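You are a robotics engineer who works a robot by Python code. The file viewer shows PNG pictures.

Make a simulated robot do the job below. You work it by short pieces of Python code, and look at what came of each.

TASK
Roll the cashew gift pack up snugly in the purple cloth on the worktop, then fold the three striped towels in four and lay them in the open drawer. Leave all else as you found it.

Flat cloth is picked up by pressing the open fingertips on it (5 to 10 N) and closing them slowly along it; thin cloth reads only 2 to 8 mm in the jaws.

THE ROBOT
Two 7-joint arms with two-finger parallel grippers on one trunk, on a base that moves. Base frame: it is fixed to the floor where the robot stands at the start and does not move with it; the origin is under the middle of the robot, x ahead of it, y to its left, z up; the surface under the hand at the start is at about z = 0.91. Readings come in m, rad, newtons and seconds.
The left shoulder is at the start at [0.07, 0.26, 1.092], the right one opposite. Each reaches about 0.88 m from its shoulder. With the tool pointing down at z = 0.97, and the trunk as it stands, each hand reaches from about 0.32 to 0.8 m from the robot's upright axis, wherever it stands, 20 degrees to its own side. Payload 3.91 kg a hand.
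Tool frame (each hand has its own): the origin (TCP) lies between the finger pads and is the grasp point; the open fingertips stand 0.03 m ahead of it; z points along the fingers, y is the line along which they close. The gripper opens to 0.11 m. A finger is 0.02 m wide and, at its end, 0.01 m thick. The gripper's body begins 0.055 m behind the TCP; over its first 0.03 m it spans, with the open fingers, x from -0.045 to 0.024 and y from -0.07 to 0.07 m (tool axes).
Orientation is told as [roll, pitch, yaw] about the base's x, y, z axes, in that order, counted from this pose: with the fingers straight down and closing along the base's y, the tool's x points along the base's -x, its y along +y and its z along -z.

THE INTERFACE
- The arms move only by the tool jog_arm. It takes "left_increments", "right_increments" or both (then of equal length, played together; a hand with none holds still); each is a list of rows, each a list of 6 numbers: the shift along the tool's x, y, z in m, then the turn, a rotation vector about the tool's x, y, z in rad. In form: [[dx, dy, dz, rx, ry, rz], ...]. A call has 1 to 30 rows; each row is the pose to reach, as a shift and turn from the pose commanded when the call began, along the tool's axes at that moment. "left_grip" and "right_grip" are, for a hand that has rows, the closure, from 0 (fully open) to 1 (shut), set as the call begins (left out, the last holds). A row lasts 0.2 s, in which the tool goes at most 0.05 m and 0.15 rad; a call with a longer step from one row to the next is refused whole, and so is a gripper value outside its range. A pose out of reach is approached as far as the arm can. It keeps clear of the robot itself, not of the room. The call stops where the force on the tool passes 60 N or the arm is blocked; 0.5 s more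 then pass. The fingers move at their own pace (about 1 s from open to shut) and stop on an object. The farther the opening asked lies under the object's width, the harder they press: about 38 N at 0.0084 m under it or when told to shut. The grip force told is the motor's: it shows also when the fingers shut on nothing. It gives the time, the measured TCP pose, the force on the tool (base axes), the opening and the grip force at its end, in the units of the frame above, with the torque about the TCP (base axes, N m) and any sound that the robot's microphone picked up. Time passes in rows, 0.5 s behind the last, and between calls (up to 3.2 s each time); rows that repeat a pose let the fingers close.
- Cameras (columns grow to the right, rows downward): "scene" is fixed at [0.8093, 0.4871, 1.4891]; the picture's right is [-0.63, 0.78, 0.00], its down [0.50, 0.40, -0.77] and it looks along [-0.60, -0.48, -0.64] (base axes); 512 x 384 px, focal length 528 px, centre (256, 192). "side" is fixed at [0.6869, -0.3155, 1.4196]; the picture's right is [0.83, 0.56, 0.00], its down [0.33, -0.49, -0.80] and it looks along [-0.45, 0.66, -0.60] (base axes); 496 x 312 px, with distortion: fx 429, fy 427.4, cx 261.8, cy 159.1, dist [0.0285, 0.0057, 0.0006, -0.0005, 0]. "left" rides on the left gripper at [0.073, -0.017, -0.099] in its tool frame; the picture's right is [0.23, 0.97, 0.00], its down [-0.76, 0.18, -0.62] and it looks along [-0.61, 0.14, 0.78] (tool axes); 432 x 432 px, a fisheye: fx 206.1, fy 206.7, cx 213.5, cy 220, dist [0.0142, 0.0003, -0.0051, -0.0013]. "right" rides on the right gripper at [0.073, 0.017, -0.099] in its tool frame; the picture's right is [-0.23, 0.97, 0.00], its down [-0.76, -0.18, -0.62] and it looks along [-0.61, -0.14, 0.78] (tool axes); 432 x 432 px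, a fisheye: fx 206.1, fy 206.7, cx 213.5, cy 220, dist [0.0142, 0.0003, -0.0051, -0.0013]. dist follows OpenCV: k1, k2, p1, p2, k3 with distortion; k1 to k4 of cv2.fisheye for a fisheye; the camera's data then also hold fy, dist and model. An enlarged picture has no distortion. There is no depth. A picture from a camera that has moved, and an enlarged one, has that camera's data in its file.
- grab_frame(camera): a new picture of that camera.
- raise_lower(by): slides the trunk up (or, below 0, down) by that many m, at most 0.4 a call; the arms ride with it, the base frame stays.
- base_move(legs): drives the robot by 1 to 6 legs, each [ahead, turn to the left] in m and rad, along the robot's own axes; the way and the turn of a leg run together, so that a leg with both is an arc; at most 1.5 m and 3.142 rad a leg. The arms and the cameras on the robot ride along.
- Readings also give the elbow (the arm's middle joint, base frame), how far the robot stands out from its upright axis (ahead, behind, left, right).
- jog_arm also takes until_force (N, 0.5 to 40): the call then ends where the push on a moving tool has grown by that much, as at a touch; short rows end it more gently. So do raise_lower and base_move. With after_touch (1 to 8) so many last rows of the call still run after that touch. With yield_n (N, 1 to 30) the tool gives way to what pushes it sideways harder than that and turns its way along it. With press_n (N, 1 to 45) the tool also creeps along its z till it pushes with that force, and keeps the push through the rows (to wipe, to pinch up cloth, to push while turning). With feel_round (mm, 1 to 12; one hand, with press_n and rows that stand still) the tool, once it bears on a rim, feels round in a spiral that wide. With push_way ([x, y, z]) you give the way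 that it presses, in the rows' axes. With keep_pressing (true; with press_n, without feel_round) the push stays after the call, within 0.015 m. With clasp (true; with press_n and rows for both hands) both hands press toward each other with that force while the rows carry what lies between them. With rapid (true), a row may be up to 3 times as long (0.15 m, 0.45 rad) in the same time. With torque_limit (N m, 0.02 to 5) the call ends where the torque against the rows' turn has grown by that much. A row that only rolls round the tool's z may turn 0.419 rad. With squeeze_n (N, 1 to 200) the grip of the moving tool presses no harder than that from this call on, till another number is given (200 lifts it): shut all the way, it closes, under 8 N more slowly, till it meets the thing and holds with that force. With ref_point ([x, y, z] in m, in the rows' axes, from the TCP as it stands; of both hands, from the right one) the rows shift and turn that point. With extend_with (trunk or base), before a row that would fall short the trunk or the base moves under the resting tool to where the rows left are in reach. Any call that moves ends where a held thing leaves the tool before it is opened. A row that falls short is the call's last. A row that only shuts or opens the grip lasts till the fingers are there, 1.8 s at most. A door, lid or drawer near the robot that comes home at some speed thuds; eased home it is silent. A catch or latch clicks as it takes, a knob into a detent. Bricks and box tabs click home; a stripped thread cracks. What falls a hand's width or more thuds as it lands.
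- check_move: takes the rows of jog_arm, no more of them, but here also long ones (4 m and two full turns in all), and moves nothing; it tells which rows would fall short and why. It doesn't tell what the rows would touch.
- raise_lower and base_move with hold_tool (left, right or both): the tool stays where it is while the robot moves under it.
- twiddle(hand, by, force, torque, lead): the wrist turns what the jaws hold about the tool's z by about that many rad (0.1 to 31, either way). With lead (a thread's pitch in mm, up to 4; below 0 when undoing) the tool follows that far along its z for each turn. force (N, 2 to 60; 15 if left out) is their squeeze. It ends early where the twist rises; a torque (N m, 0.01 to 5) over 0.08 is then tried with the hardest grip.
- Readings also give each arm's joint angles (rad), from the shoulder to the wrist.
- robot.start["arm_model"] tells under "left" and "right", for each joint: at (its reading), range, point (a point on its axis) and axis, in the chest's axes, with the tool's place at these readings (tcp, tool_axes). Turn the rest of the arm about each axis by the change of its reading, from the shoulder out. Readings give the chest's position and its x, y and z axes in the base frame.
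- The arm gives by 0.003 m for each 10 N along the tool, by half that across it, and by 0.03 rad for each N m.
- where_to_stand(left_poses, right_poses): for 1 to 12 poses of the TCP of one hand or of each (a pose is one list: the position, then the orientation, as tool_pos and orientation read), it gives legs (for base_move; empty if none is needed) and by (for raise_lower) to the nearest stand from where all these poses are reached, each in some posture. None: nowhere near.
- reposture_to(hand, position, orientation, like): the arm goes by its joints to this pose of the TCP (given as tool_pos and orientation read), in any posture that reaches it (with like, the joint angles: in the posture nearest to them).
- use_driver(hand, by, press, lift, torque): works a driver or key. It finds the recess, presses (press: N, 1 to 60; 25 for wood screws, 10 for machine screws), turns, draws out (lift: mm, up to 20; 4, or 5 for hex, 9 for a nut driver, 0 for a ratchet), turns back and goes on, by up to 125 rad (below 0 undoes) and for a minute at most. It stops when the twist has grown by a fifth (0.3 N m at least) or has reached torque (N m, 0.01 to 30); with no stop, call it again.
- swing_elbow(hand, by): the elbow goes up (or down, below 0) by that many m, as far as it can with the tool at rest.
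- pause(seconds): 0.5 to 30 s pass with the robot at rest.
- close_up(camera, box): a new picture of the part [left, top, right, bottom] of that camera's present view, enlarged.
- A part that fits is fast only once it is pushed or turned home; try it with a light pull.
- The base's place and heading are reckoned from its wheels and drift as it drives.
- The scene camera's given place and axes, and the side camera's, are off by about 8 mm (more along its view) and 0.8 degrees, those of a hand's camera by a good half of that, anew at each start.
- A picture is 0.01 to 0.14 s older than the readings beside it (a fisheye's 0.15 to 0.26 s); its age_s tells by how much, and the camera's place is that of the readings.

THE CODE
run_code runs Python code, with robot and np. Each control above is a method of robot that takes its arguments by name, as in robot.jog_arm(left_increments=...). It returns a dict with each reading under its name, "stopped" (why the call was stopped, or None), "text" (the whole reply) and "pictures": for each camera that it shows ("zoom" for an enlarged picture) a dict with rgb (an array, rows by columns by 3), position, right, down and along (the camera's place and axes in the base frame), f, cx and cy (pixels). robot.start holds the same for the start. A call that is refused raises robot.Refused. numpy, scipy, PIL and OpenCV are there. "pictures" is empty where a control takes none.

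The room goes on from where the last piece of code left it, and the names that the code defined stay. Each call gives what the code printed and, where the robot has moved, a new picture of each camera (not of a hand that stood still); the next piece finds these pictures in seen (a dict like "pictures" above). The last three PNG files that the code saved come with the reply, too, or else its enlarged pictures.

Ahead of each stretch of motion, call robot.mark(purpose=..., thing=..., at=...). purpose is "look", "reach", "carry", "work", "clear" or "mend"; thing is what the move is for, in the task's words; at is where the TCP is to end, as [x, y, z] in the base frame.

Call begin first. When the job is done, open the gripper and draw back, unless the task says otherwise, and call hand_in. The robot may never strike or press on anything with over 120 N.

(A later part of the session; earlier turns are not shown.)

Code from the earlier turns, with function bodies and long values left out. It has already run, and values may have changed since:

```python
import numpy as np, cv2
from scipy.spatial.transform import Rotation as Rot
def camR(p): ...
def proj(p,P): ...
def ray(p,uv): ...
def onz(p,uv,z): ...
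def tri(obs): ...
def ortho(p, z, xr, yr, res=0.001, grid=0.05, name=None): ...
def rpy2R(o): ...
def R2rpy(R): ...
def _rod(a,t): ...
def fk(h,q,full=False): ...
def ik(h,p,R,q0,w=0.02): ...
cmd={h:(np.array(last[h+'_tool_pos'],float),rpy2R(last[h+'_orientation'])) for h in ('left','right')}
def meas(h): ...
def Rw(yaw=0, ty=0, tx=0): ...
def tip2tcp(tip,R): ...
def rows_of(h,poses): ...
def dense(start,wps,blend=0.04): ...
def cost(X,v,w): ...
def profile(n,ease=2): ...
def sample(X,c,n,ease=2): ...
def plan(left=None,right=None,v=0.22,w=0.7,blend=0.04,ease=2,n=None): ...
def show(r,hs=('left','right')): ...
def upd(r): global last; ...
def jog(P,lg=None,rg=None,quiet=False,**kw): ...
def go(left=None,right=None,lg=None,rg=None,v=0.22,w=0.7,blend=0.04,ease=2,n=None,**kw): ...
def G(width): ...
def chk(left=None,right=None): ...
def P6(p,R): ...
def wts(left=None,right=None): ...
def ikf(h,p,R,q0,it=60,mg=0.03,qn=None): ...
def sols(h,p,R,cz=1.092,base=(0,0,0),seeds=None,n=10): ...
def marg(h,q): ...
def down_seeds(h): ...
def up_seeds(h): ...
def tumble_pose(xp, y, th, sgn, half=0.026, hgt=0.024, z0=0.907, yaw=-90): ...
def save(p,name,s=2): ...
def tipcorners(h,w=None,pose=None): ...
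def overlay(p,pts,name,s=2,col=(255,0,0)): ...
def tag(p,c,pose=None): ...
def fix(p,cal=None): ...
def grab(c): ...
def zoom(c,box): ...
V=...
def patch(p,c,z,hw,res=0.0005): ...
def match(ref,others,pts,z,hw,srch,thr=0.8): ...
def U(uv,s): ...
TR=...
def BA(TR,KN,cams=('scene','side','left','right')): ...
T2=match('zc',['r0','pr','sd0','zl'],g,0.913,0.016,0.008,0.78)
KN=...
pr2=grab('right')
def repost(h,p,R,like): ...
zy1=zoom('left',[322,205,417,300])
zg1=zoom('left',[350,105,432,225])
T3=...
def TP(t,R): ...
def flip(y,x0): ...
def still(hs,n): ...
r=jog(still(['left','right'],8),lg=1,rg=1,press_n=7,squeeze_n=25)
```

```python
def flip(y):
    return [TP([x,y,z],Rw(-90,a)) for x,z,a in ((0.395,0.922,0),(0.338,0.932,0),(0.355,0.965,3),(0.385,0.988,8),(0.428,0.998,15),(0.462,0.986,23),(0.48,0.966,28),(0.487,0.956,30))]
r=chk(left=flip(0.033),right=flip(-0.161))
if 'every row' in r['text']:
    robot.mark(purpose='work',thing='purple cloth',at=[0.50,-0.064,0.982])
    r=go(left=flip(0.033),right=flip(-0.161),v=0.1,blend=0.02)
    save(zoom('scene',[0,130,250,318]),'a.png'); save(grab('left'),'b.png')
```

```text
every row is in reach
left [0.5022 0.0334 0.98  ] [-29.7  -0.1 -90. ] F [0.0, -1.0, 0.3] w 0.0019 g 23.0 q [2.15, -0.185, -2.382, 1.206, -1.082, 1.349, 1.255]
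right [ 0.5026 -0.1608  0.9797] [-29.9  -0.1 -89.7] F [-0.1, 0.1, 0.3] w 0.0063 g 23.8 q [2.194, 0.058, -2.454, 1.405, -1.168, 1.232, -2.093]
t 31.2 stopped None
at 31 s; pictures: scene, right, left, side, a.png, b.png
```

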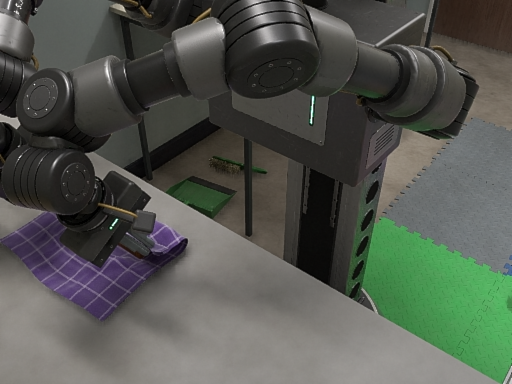

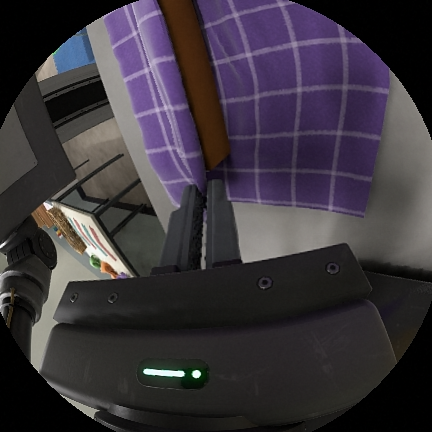

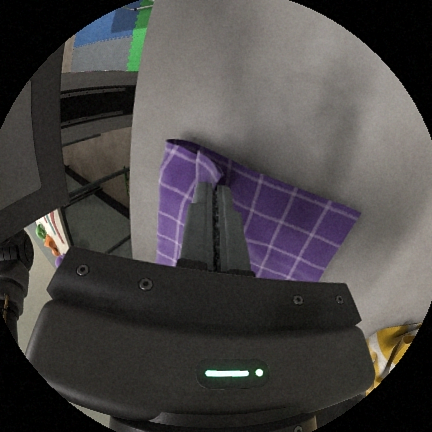

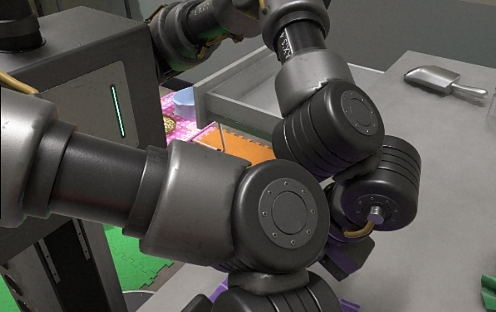

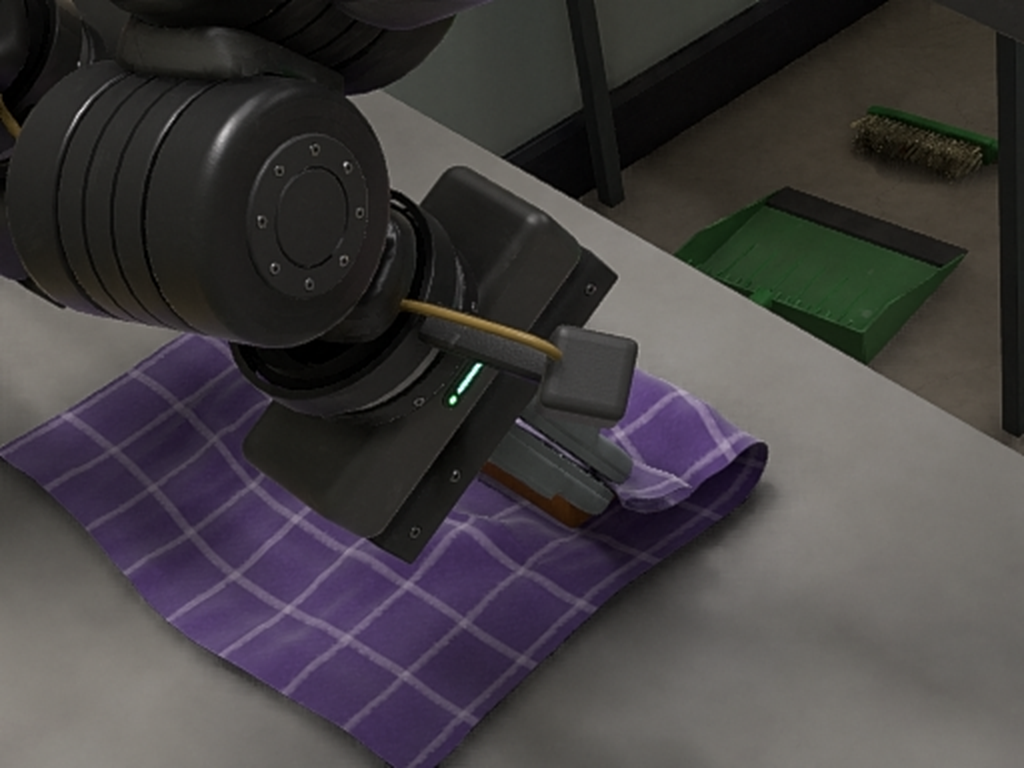

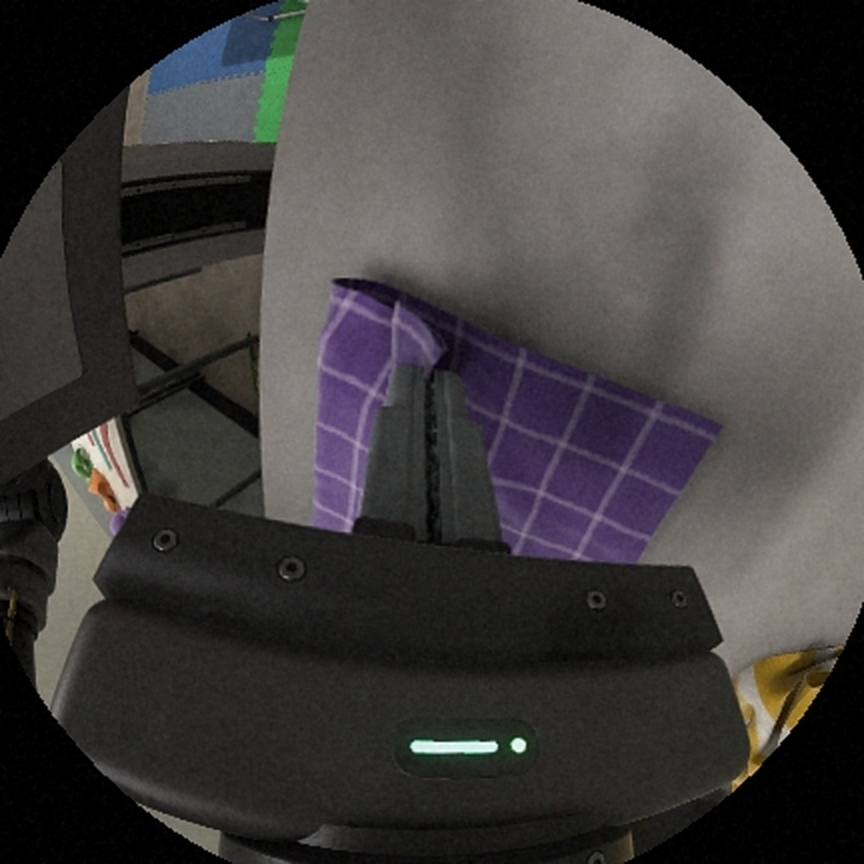

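```python
a=zoom('right',[100,20,300,220]); save(a,'a.png',2.2)
pl=grab('left'); ps=zoom('scene',[110,200,210,290]); save(ps,'b.png')
pr=grab('right')
print('front bottom corner',onz(pr,(226,158),0.912),onz(pr,(198,10),0.912))
print('loop rear', onz(pl,(166,141),0.925), 'far corner',onz(pl,(361,213),0.912),onz(pr,(364,216),0.912))
ortho(pr,0.947,(0.38,0.62),(-0.22,0.02),0.0003,grid=0.02,name='c.png')
```

```text
front bottom corner [ 0.4856 -0.1513  0.912 ] [ 0.4928 -0.0305  0.912 ]
loop rear [0.4167 0.0466 0.925 ] far corner [0.5946 0.0578 0.912 ] [ 0.6011 -0.1915  0.912 ]
at 31 s; pictures: a.png, b.png, c.png
```

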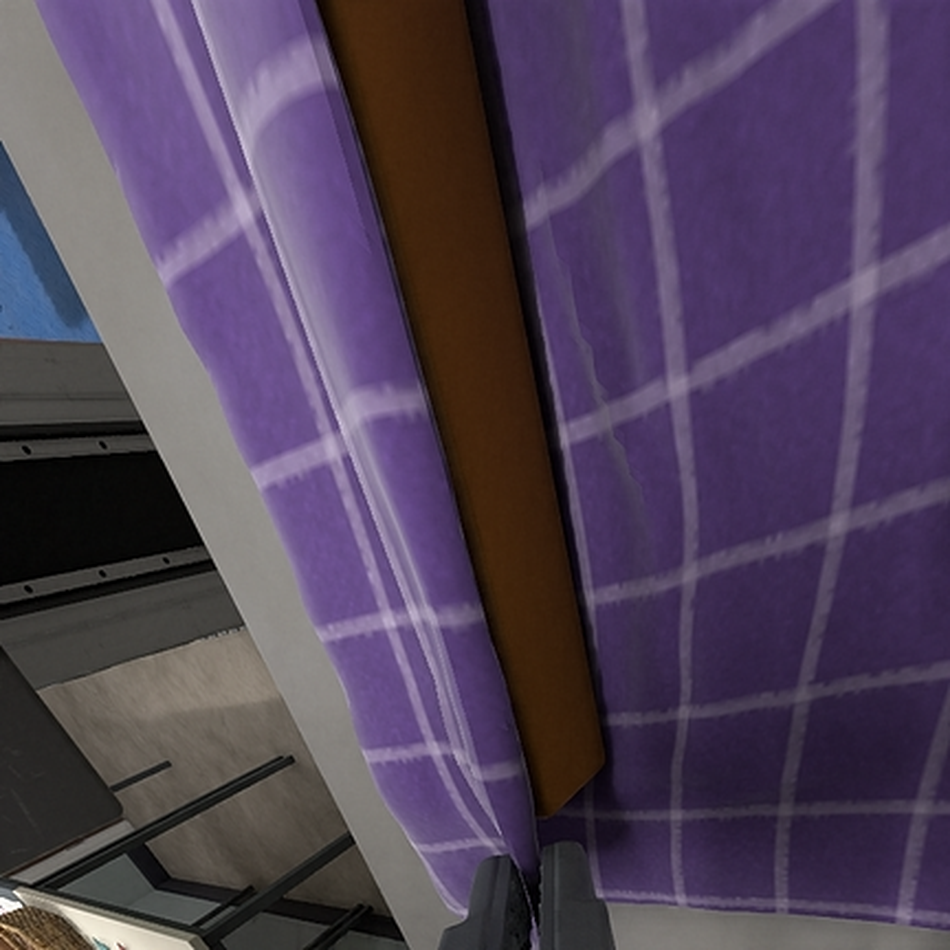

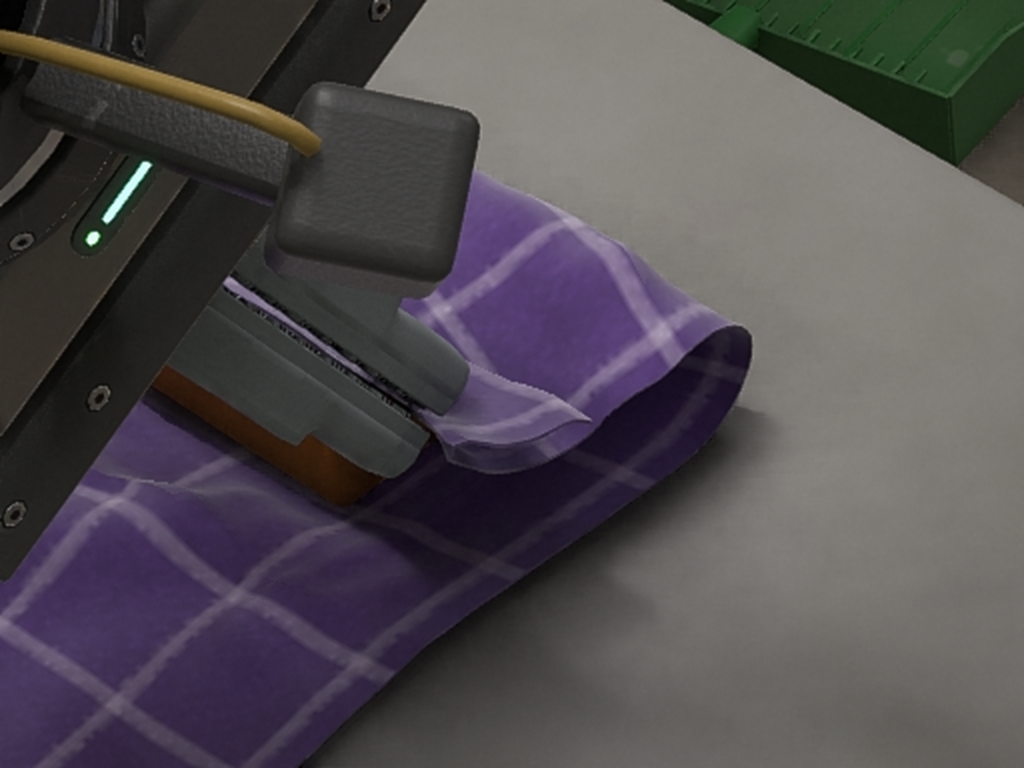

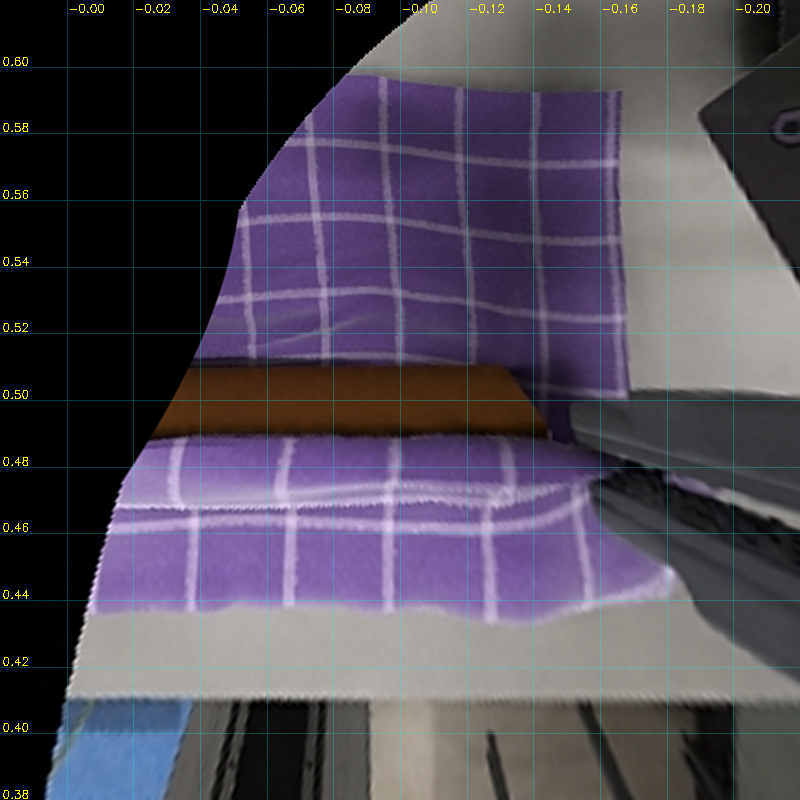

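```python
def fl2(y): return [TP([x,y,z],Rw(-90,a)) for x,z,a in ((0.503,0.951,26),(0.511,0.938,22))]
r=chk(left=fl2(0.033),right=fl2(-0.161))
if 'every row' in r['text']:
    robot.mark(purpose='work',thing='purple cloth',at=[0.522,-0.064,0.966])
    r=go(left=fl2(0.033),right=fl2(-0.161),v=0.06,blend=0.01,ease=1)
    save(zoom('right',[100,20,300,220]),'a.png',2);  save(zoom('scene',[80,200,210,310]),'b.png')
```

```text
every row is in reach
left [0.5223 0.0328 0.9646] [-22.   -0.3 -89.9] F [-0.2, -3.9, 4.4] w 0.0019 g 23.4 q [2.124, -0.143, -2.309, 1.225, -1.082, 1.155, 1.302]
right [ 0.5228 -0.1605  0.9654] [-22.1   0.5 -89.8] F [0.4, 1.9, 4.7] w 0.006 g 22.7 q [2.171, 0.117, -2.37, 1.433, -1.126, 1.049, -2.002]
t 32.7 stopped None
at 33 s; pictures: scene, right, left, side, a.png, b.png
```

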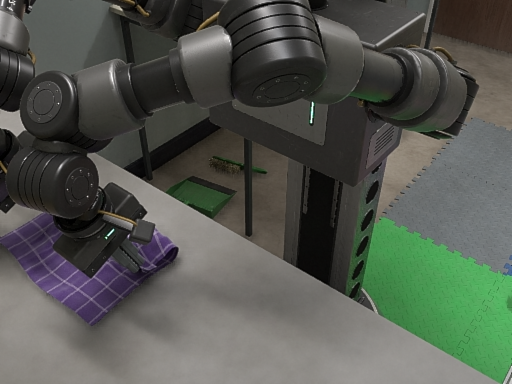

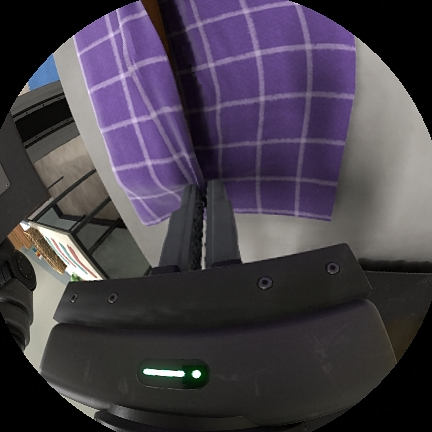

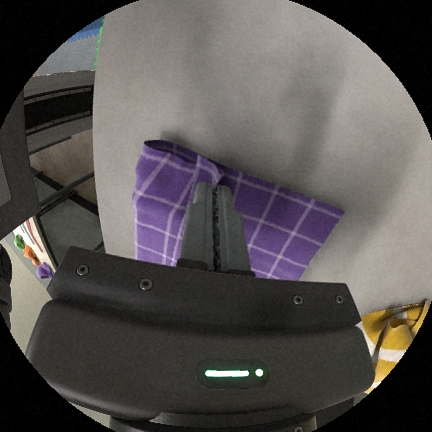

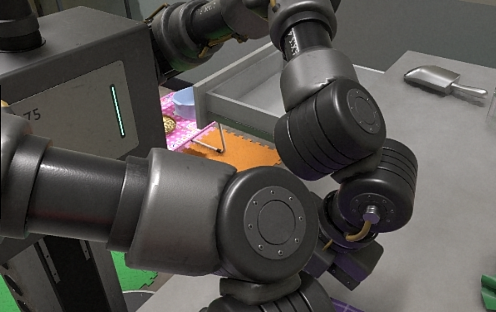

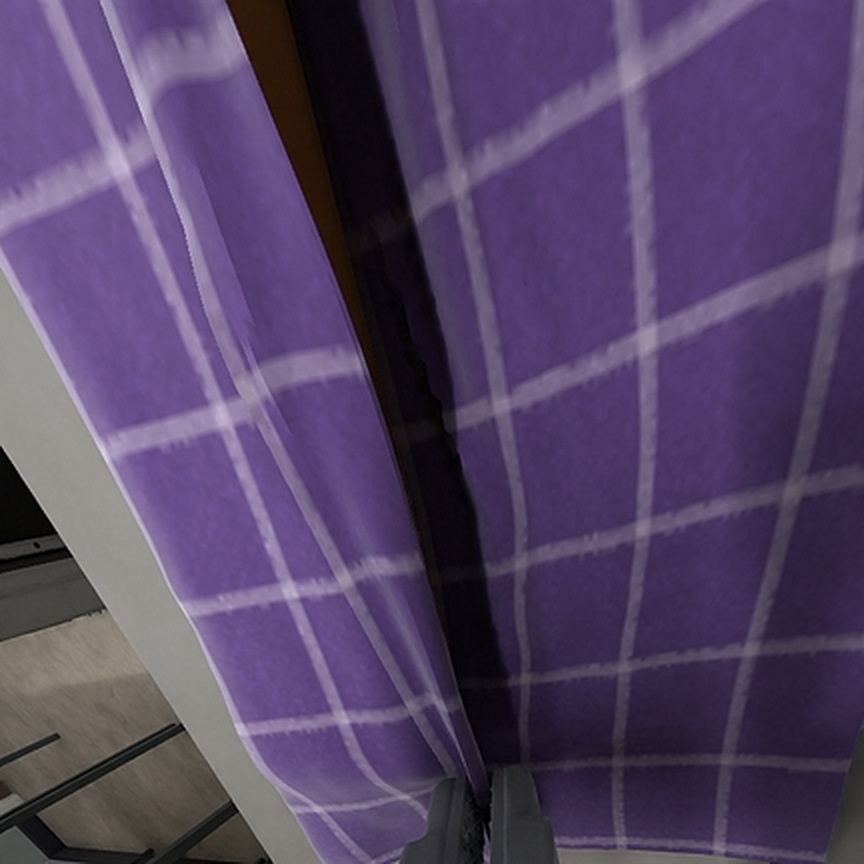

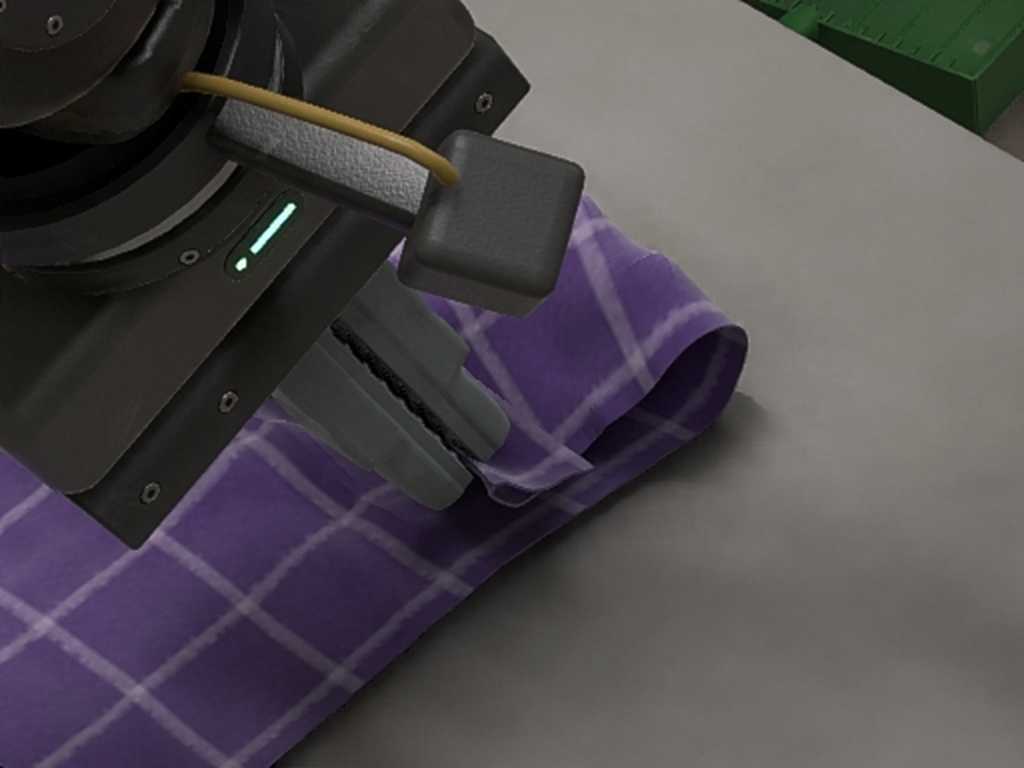

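```python
robot.mark(purpose='clear',thing='purple cloth',at=[0.53,-0.064,1.02])
r=jog(still(['left','right'],1),lg=G(0.024),rg=G(0.024),squeeze_n=200,quiet=True)
r=go(left=[TP([0.53,0.036,0.965],Rw(-90,15)),TP([0.52,0.08,1.02],Rw(-90,5)),TP([0.48,0.25,1.12],Rw(-90,0))],right=[TP([0.53,-0.163,0.965],Rw(-90,15)),TP([0.51,-0.15,1.01],Rw(-90,5)),TP([0.475,-0.085,1.01],Rw(-90,0))])
save(zoom('scene',[20,160,230,330]),'a.png'); pr=grab('right'); save(pr,'b.png')
ortho(pr,0.947,(0.38,0.62),(-0.22,0.08),0.0003,grid=0.02,name='c.png')
```

```text
left [0.4794 0.2512 1.147 ] [  0.   -0.2 -90. ] F [-0.1, -0.1, 0.2] w 0.0238 g 0.1 q [2.67, 0.386, -2.334, 1.719, -1.236, 0.939, 1.096]
right [ 0.4757 -0.0854  1.0374] [ -0.1   0.  -89.8] F [-0.3, -0.2, 0.0] w 0.024 g 0.1 q [2.361, 0.173, -2.028, 1.808, -1.086, 0.686, -1.522]
t 36.8 stopped None
at 37 s; pictures: scene, right, left, side, a.png, b.png, c.png
```

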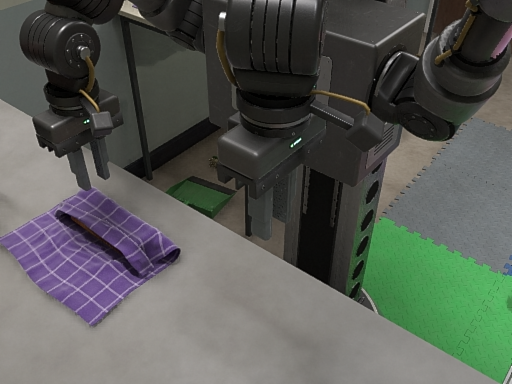

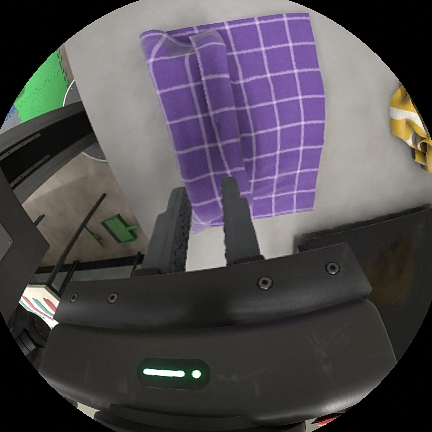

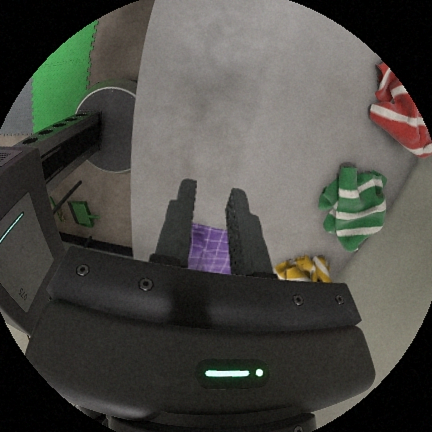

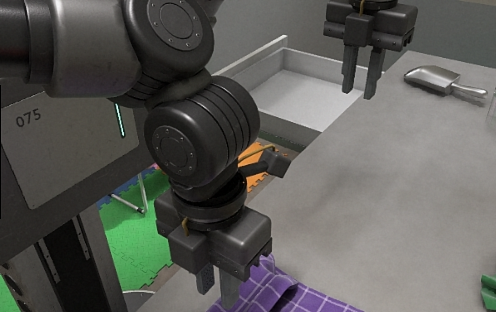

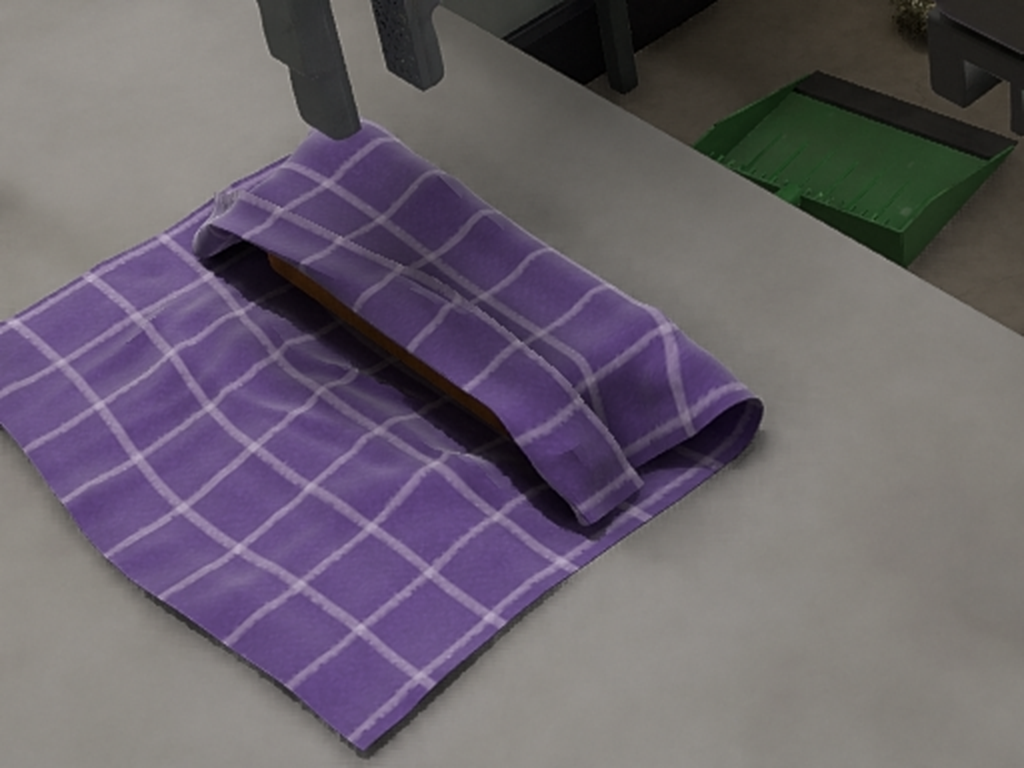

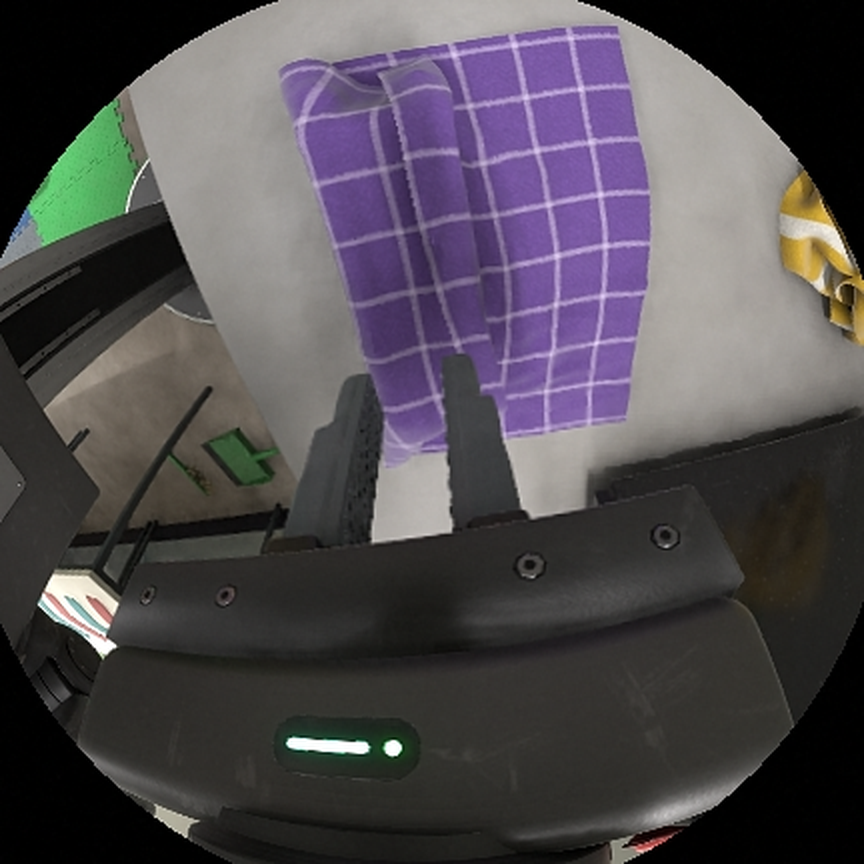

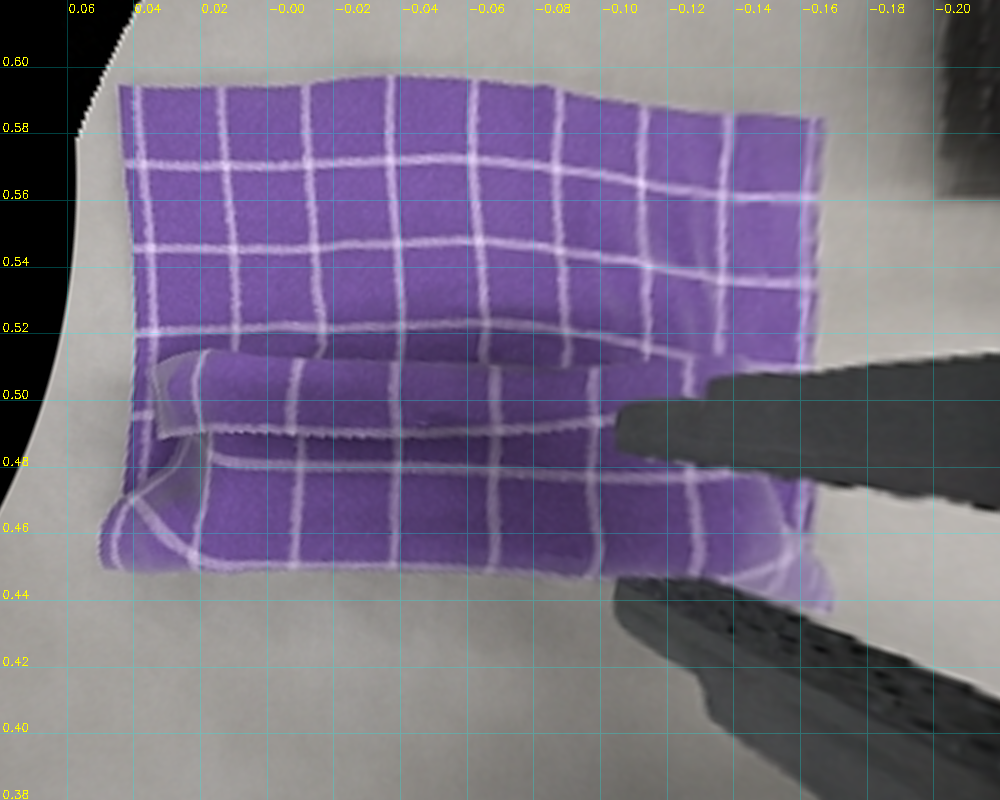

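```python
ps=zoom('scene',[20,160,230,330])
print([onz(ps,U(uv,2),0.9125) for uv in ((271,264),(400,362),(503,436))])
def tum(xp,y,th,half,d,z0=0.9125,yaw=-90,ds=0.0,dl=0.0):
    # pivot line at x=xp, z=z0; tips d above it, hand centre 'half' behind it; ds: shift toward the upper finger; dl: drawn out along the fingers
    R=Rw(yaw,th); M=Rot.from_euler('y',th,degrees=True).as_matrix()
    return np.array([xp,y,z0])+M@np.array([-half-ds,0,d+0.03+dl]),R
for xp in (0.40,0.41,0.42,0.43):
    print(xp,end=' '); chk(right=[tum(xp,-0.067,th,0.026,0.026) for th in (0,20,40,50,58,65)]+[tum(xp,-0.067,65,0.026,0.026,ds=0.005,dl=0.02),tum(xp,-0.067,55,0.026,0.026,ds=0.005,dl=0.04)])
zg2=zoom('left',[305,155,405,255]); zr2=zoom('left',[345,55,432,170]); save(zg2,'a.png'); save(zr2,'b.png')
```

```text
[array([ 0.4962, -0.1448,  0.9125]), array([ 0.499 , -0.0678,  0.9125]), array([ 0.4999, -0.0126,  0.9125])]
0.4 every row is in reach
0.41 right hand would fall short: row 6 (row 6: joint 3 at its end (1 is at the shoulder); short by 0.007 m and 0.105 rad; another posture of the arm reaches the last pose; with extend_with the robot looks for a place from which the rows are in reach)
0.42 right hand would fall short: row 5, 6, 7, 8 (row 5: joint 3 at its end (1 is at the shoulder); short by 0.004 m and 0.052 rad; another posture of the arm reaches the last pose; with extend_with the robot looks for a place from which the rows are in reach)
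0.43 right hand would fall short: row 5, 6, 7, 8 (row 5: joint 3 at its end (1 is at the shoulder); short by 0.007 m and 0.122 rad; another posture of the arm reaches the last pose; with extend_with the robot looks for a place from which the rows are in reach)
at 37 s; pictures: scene, side, a.png, b.png
```

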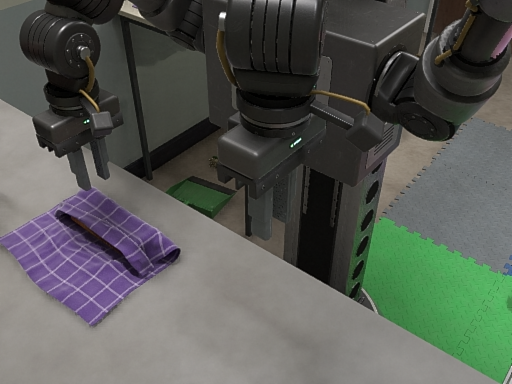

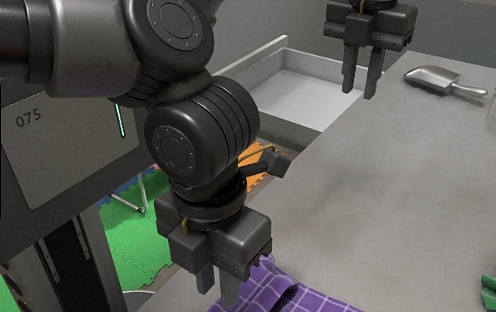

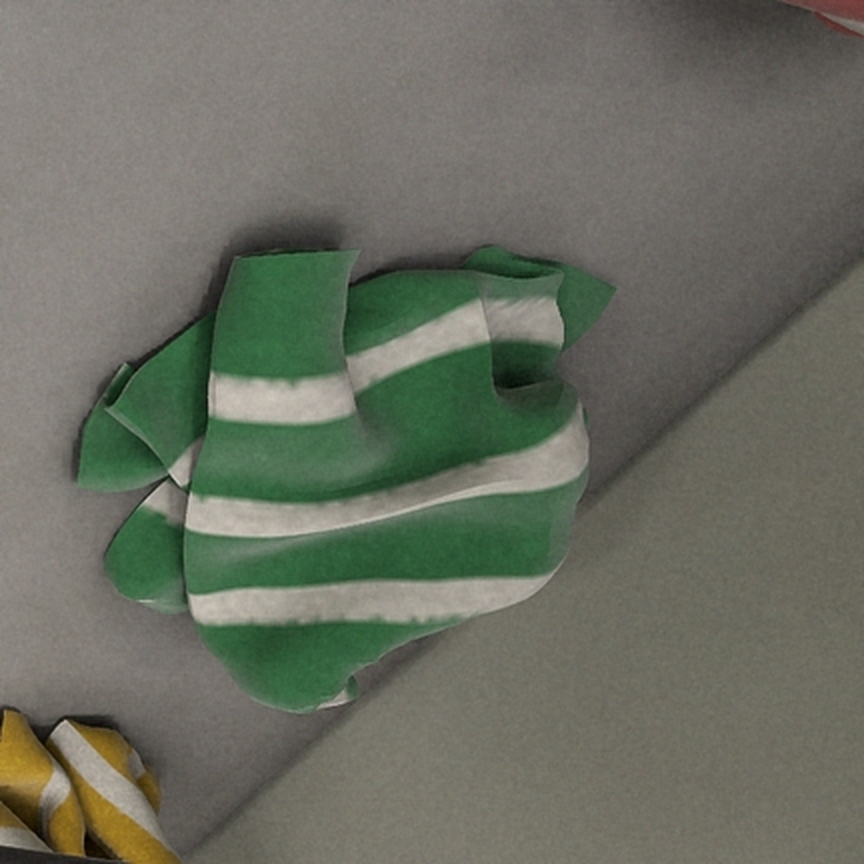

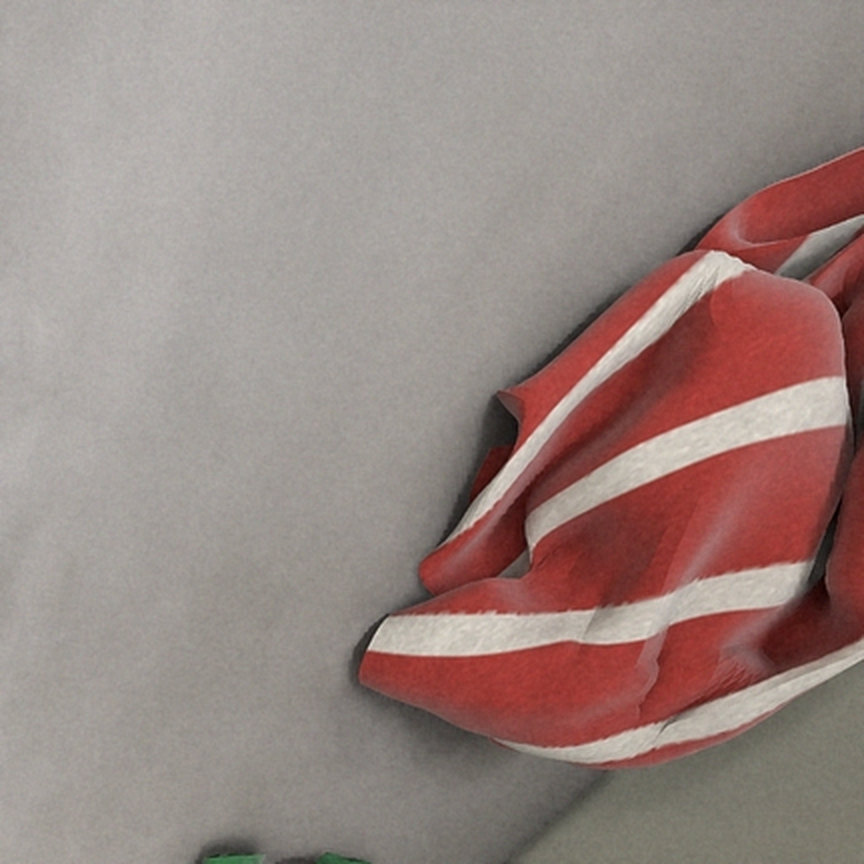

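```python
robot.mark(purpose='work',thing='purple cloth',at=[0.4745,-0.067,0.9685])
Y=-0.067; Rv=Rw(-90)
r=go(right=[TP([0.453,Y,0.975],Rv),TP([0.453,Y,0.957],Rv)],rg=G(0.066),v=0.12,ease=1,quiet=True)
r=go(right=[TP([0.455,Y,0.950],Rv),TP([0.466,Y,0.9495],Rv),TP([0.469,Y,0.944],Rv),TP([0.4685,Y,0.922],Rv)],v=0.04,blend=0.004,ease=0)
save(zoom('scene',[20,160,230,330]),'a.png'); save(zoom('right',[110,0,330,220]),'b.png')
```

```text
right [ 0.4694 -0.067   0.9496] [ -0.1   0.  -89.8] F [-0.3, 0.3, -0.2] w 0.0663 g 0.1 q [2.189, 0.133, -2.033, 1.883, -1.03, 0.475, -1.408]
t 40.5 stopped None
at 41 s; pictures: scene, right, side, a.png, b.png
```

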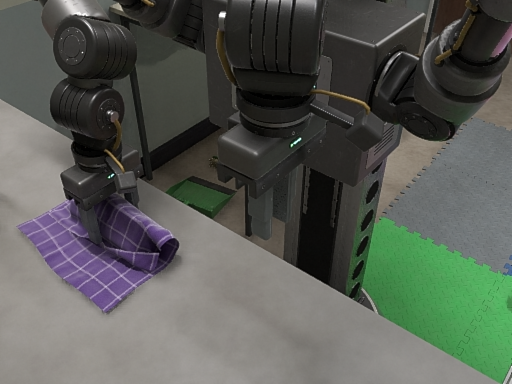

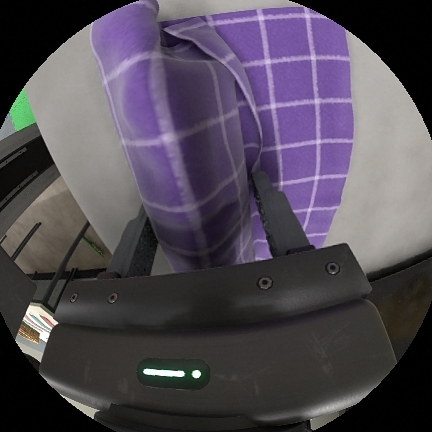

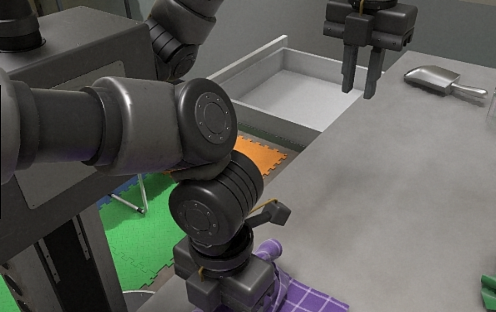

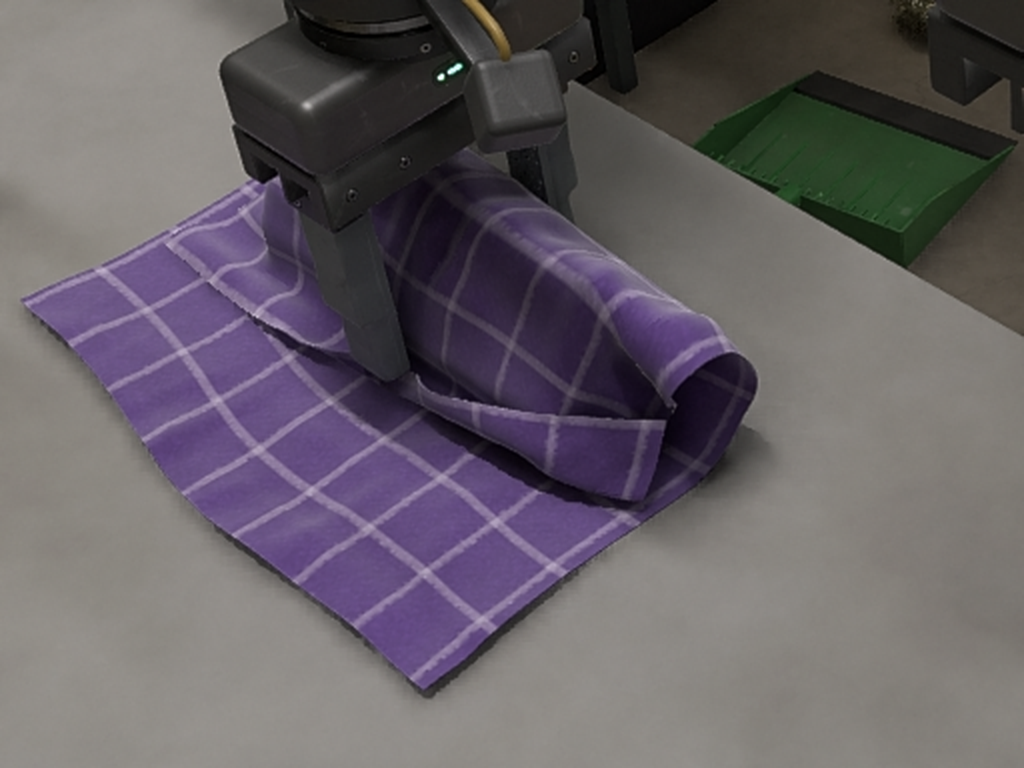

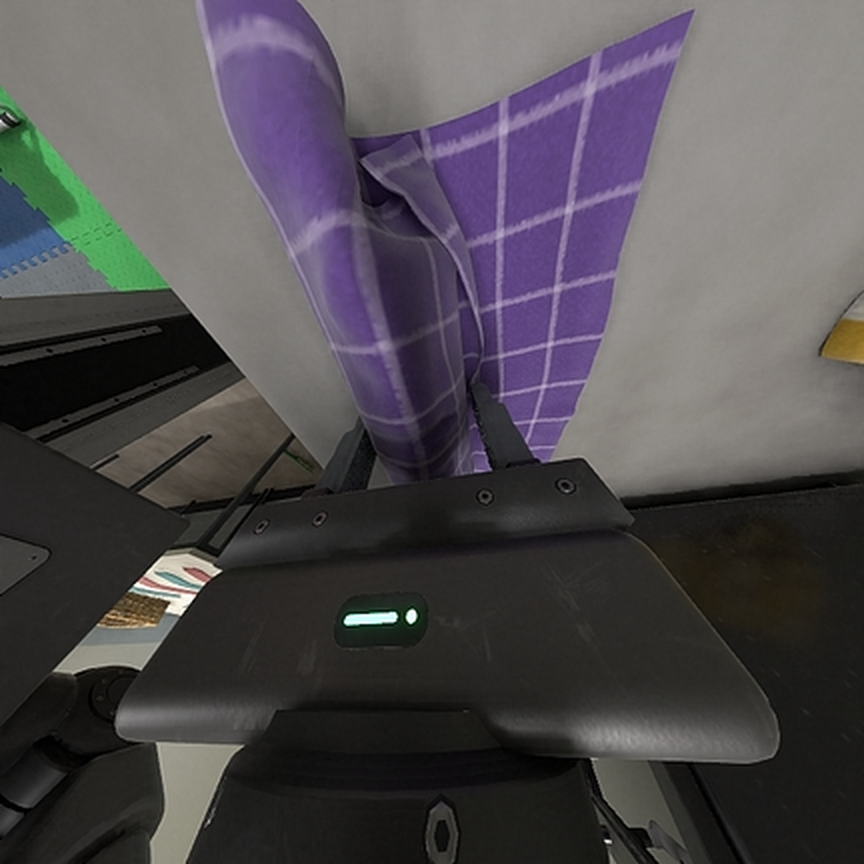

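```python
ps=zoom('scene',[20,160,230,330]); pz=zoom('right',[110,0,330,220])
for a,b in (((607,312),(362,215)),((553,262),(385,348)),((497,228),(402,420)),((503,372),(437,318)),((453,296),(440,400))):
    print(tri([(ps,U(a,2)),(pz,U(b,2))]))
save(zoom('right',[90,0,290,200]),'a.png',2.2); save(zoom('scene',[90,195,190,290]),'b.png'); save(zoom('side',[235,225,325,312]),'c.png')
```

```text
(array([0.476 , 0.022 , 0.9721]), array([0.0017, 0.0017]))
(array([ 0.4704, -0.0095,  0.9722]), array([0.0012, 0.0012]))
(array([ 0.4645, -0.0454,  0.9636]), array([0.0005, 0.0005]))
(array([ 0.4925, -0.0116,  0.9382]), array([0.0022, 0.0022]))
(array([ 0.4837, -0.0502,  0.9433]), array([0.0002, 0.0002]))
at 41 s; pictures: a.png, b.png, c.png
```

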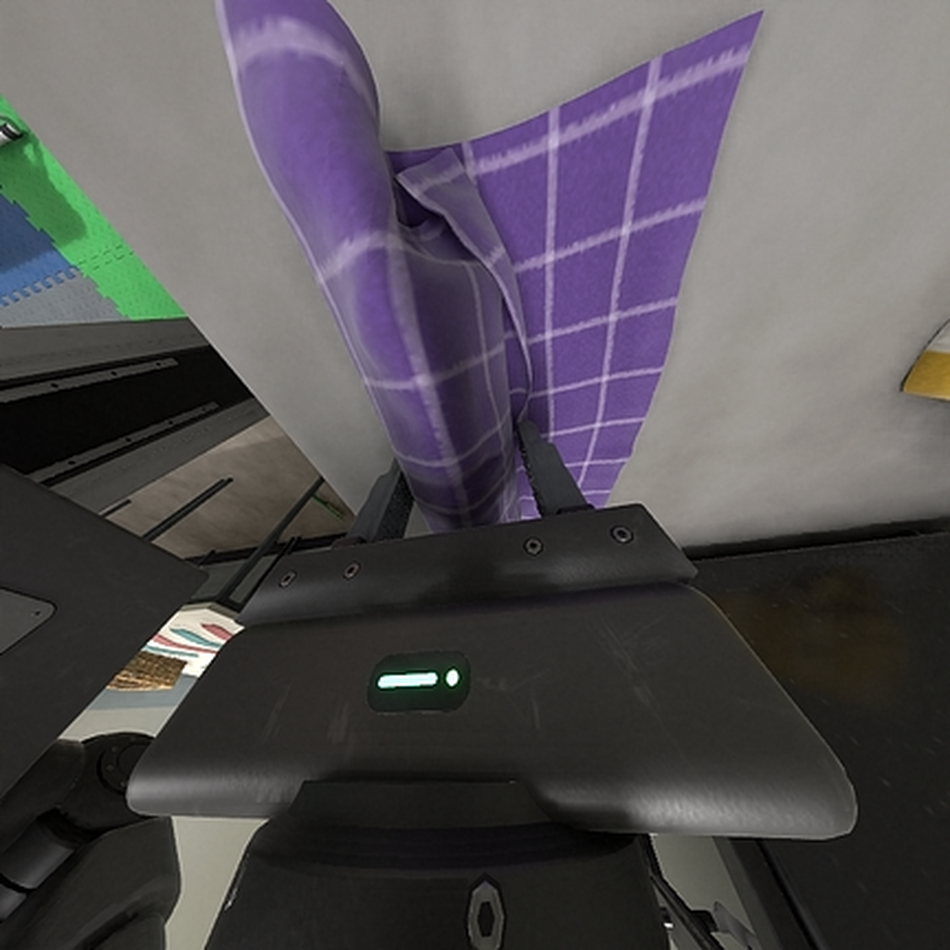

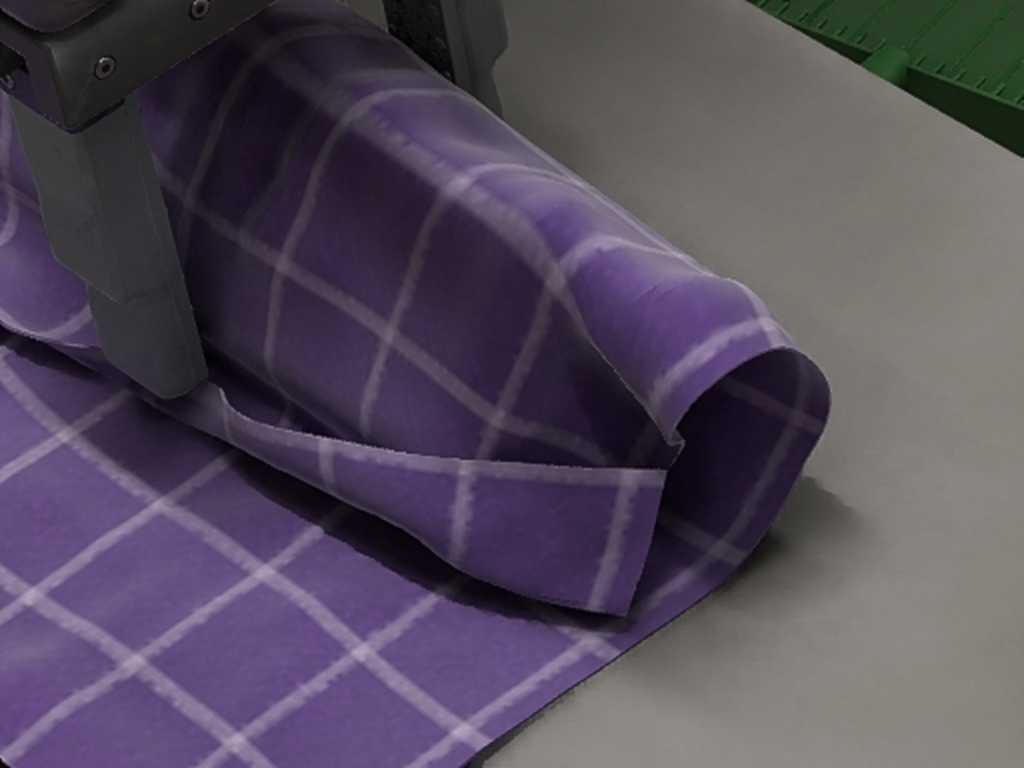

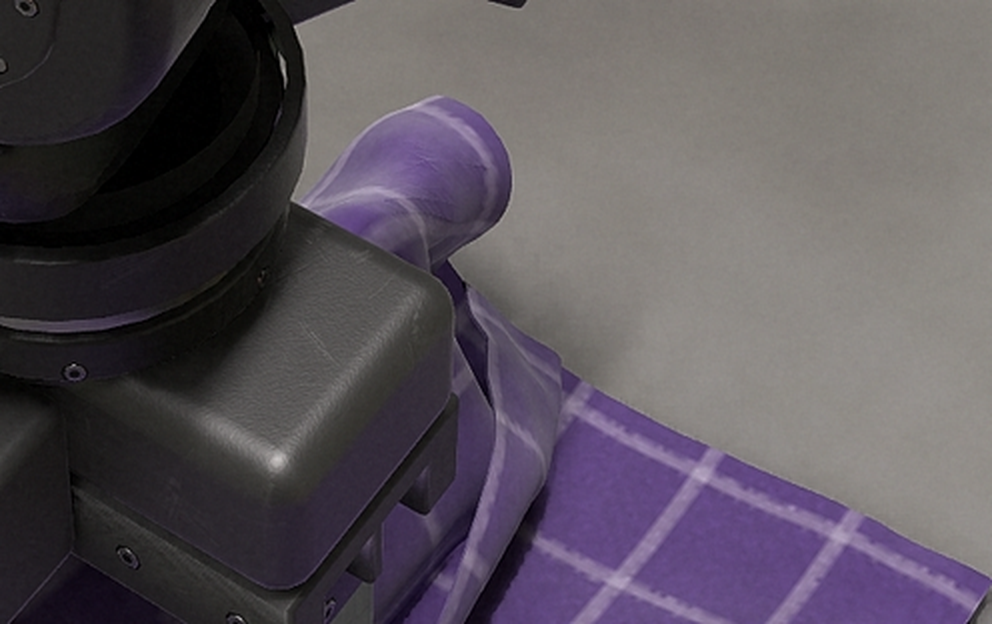

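```python
robot.mark(purpose='mend',thing='purple cloth',at=[0.451,-0.067,0.95])
r=go(right=[TP([0.451,Y,0.921],Rv)],v=0.03,ease=0)
save(zoom('scene',[20,160,230,330]),'a.png'); save(zoom('right',[90,0,290,200]),'b.png',2.2)
```

```text
right [ 0.4521 -0.0671  0.9488] [  0.    0.  -89.8] F [0.0, 0.0, 0.2] w 0.0663 g 0.1 q [2.206, 0.14, -2.023, 1.951, -1.011, 0.457, -1.347]
t 41.5 stopped None
at 42 s; pictures: scene, right, side, a.png, b.png
```

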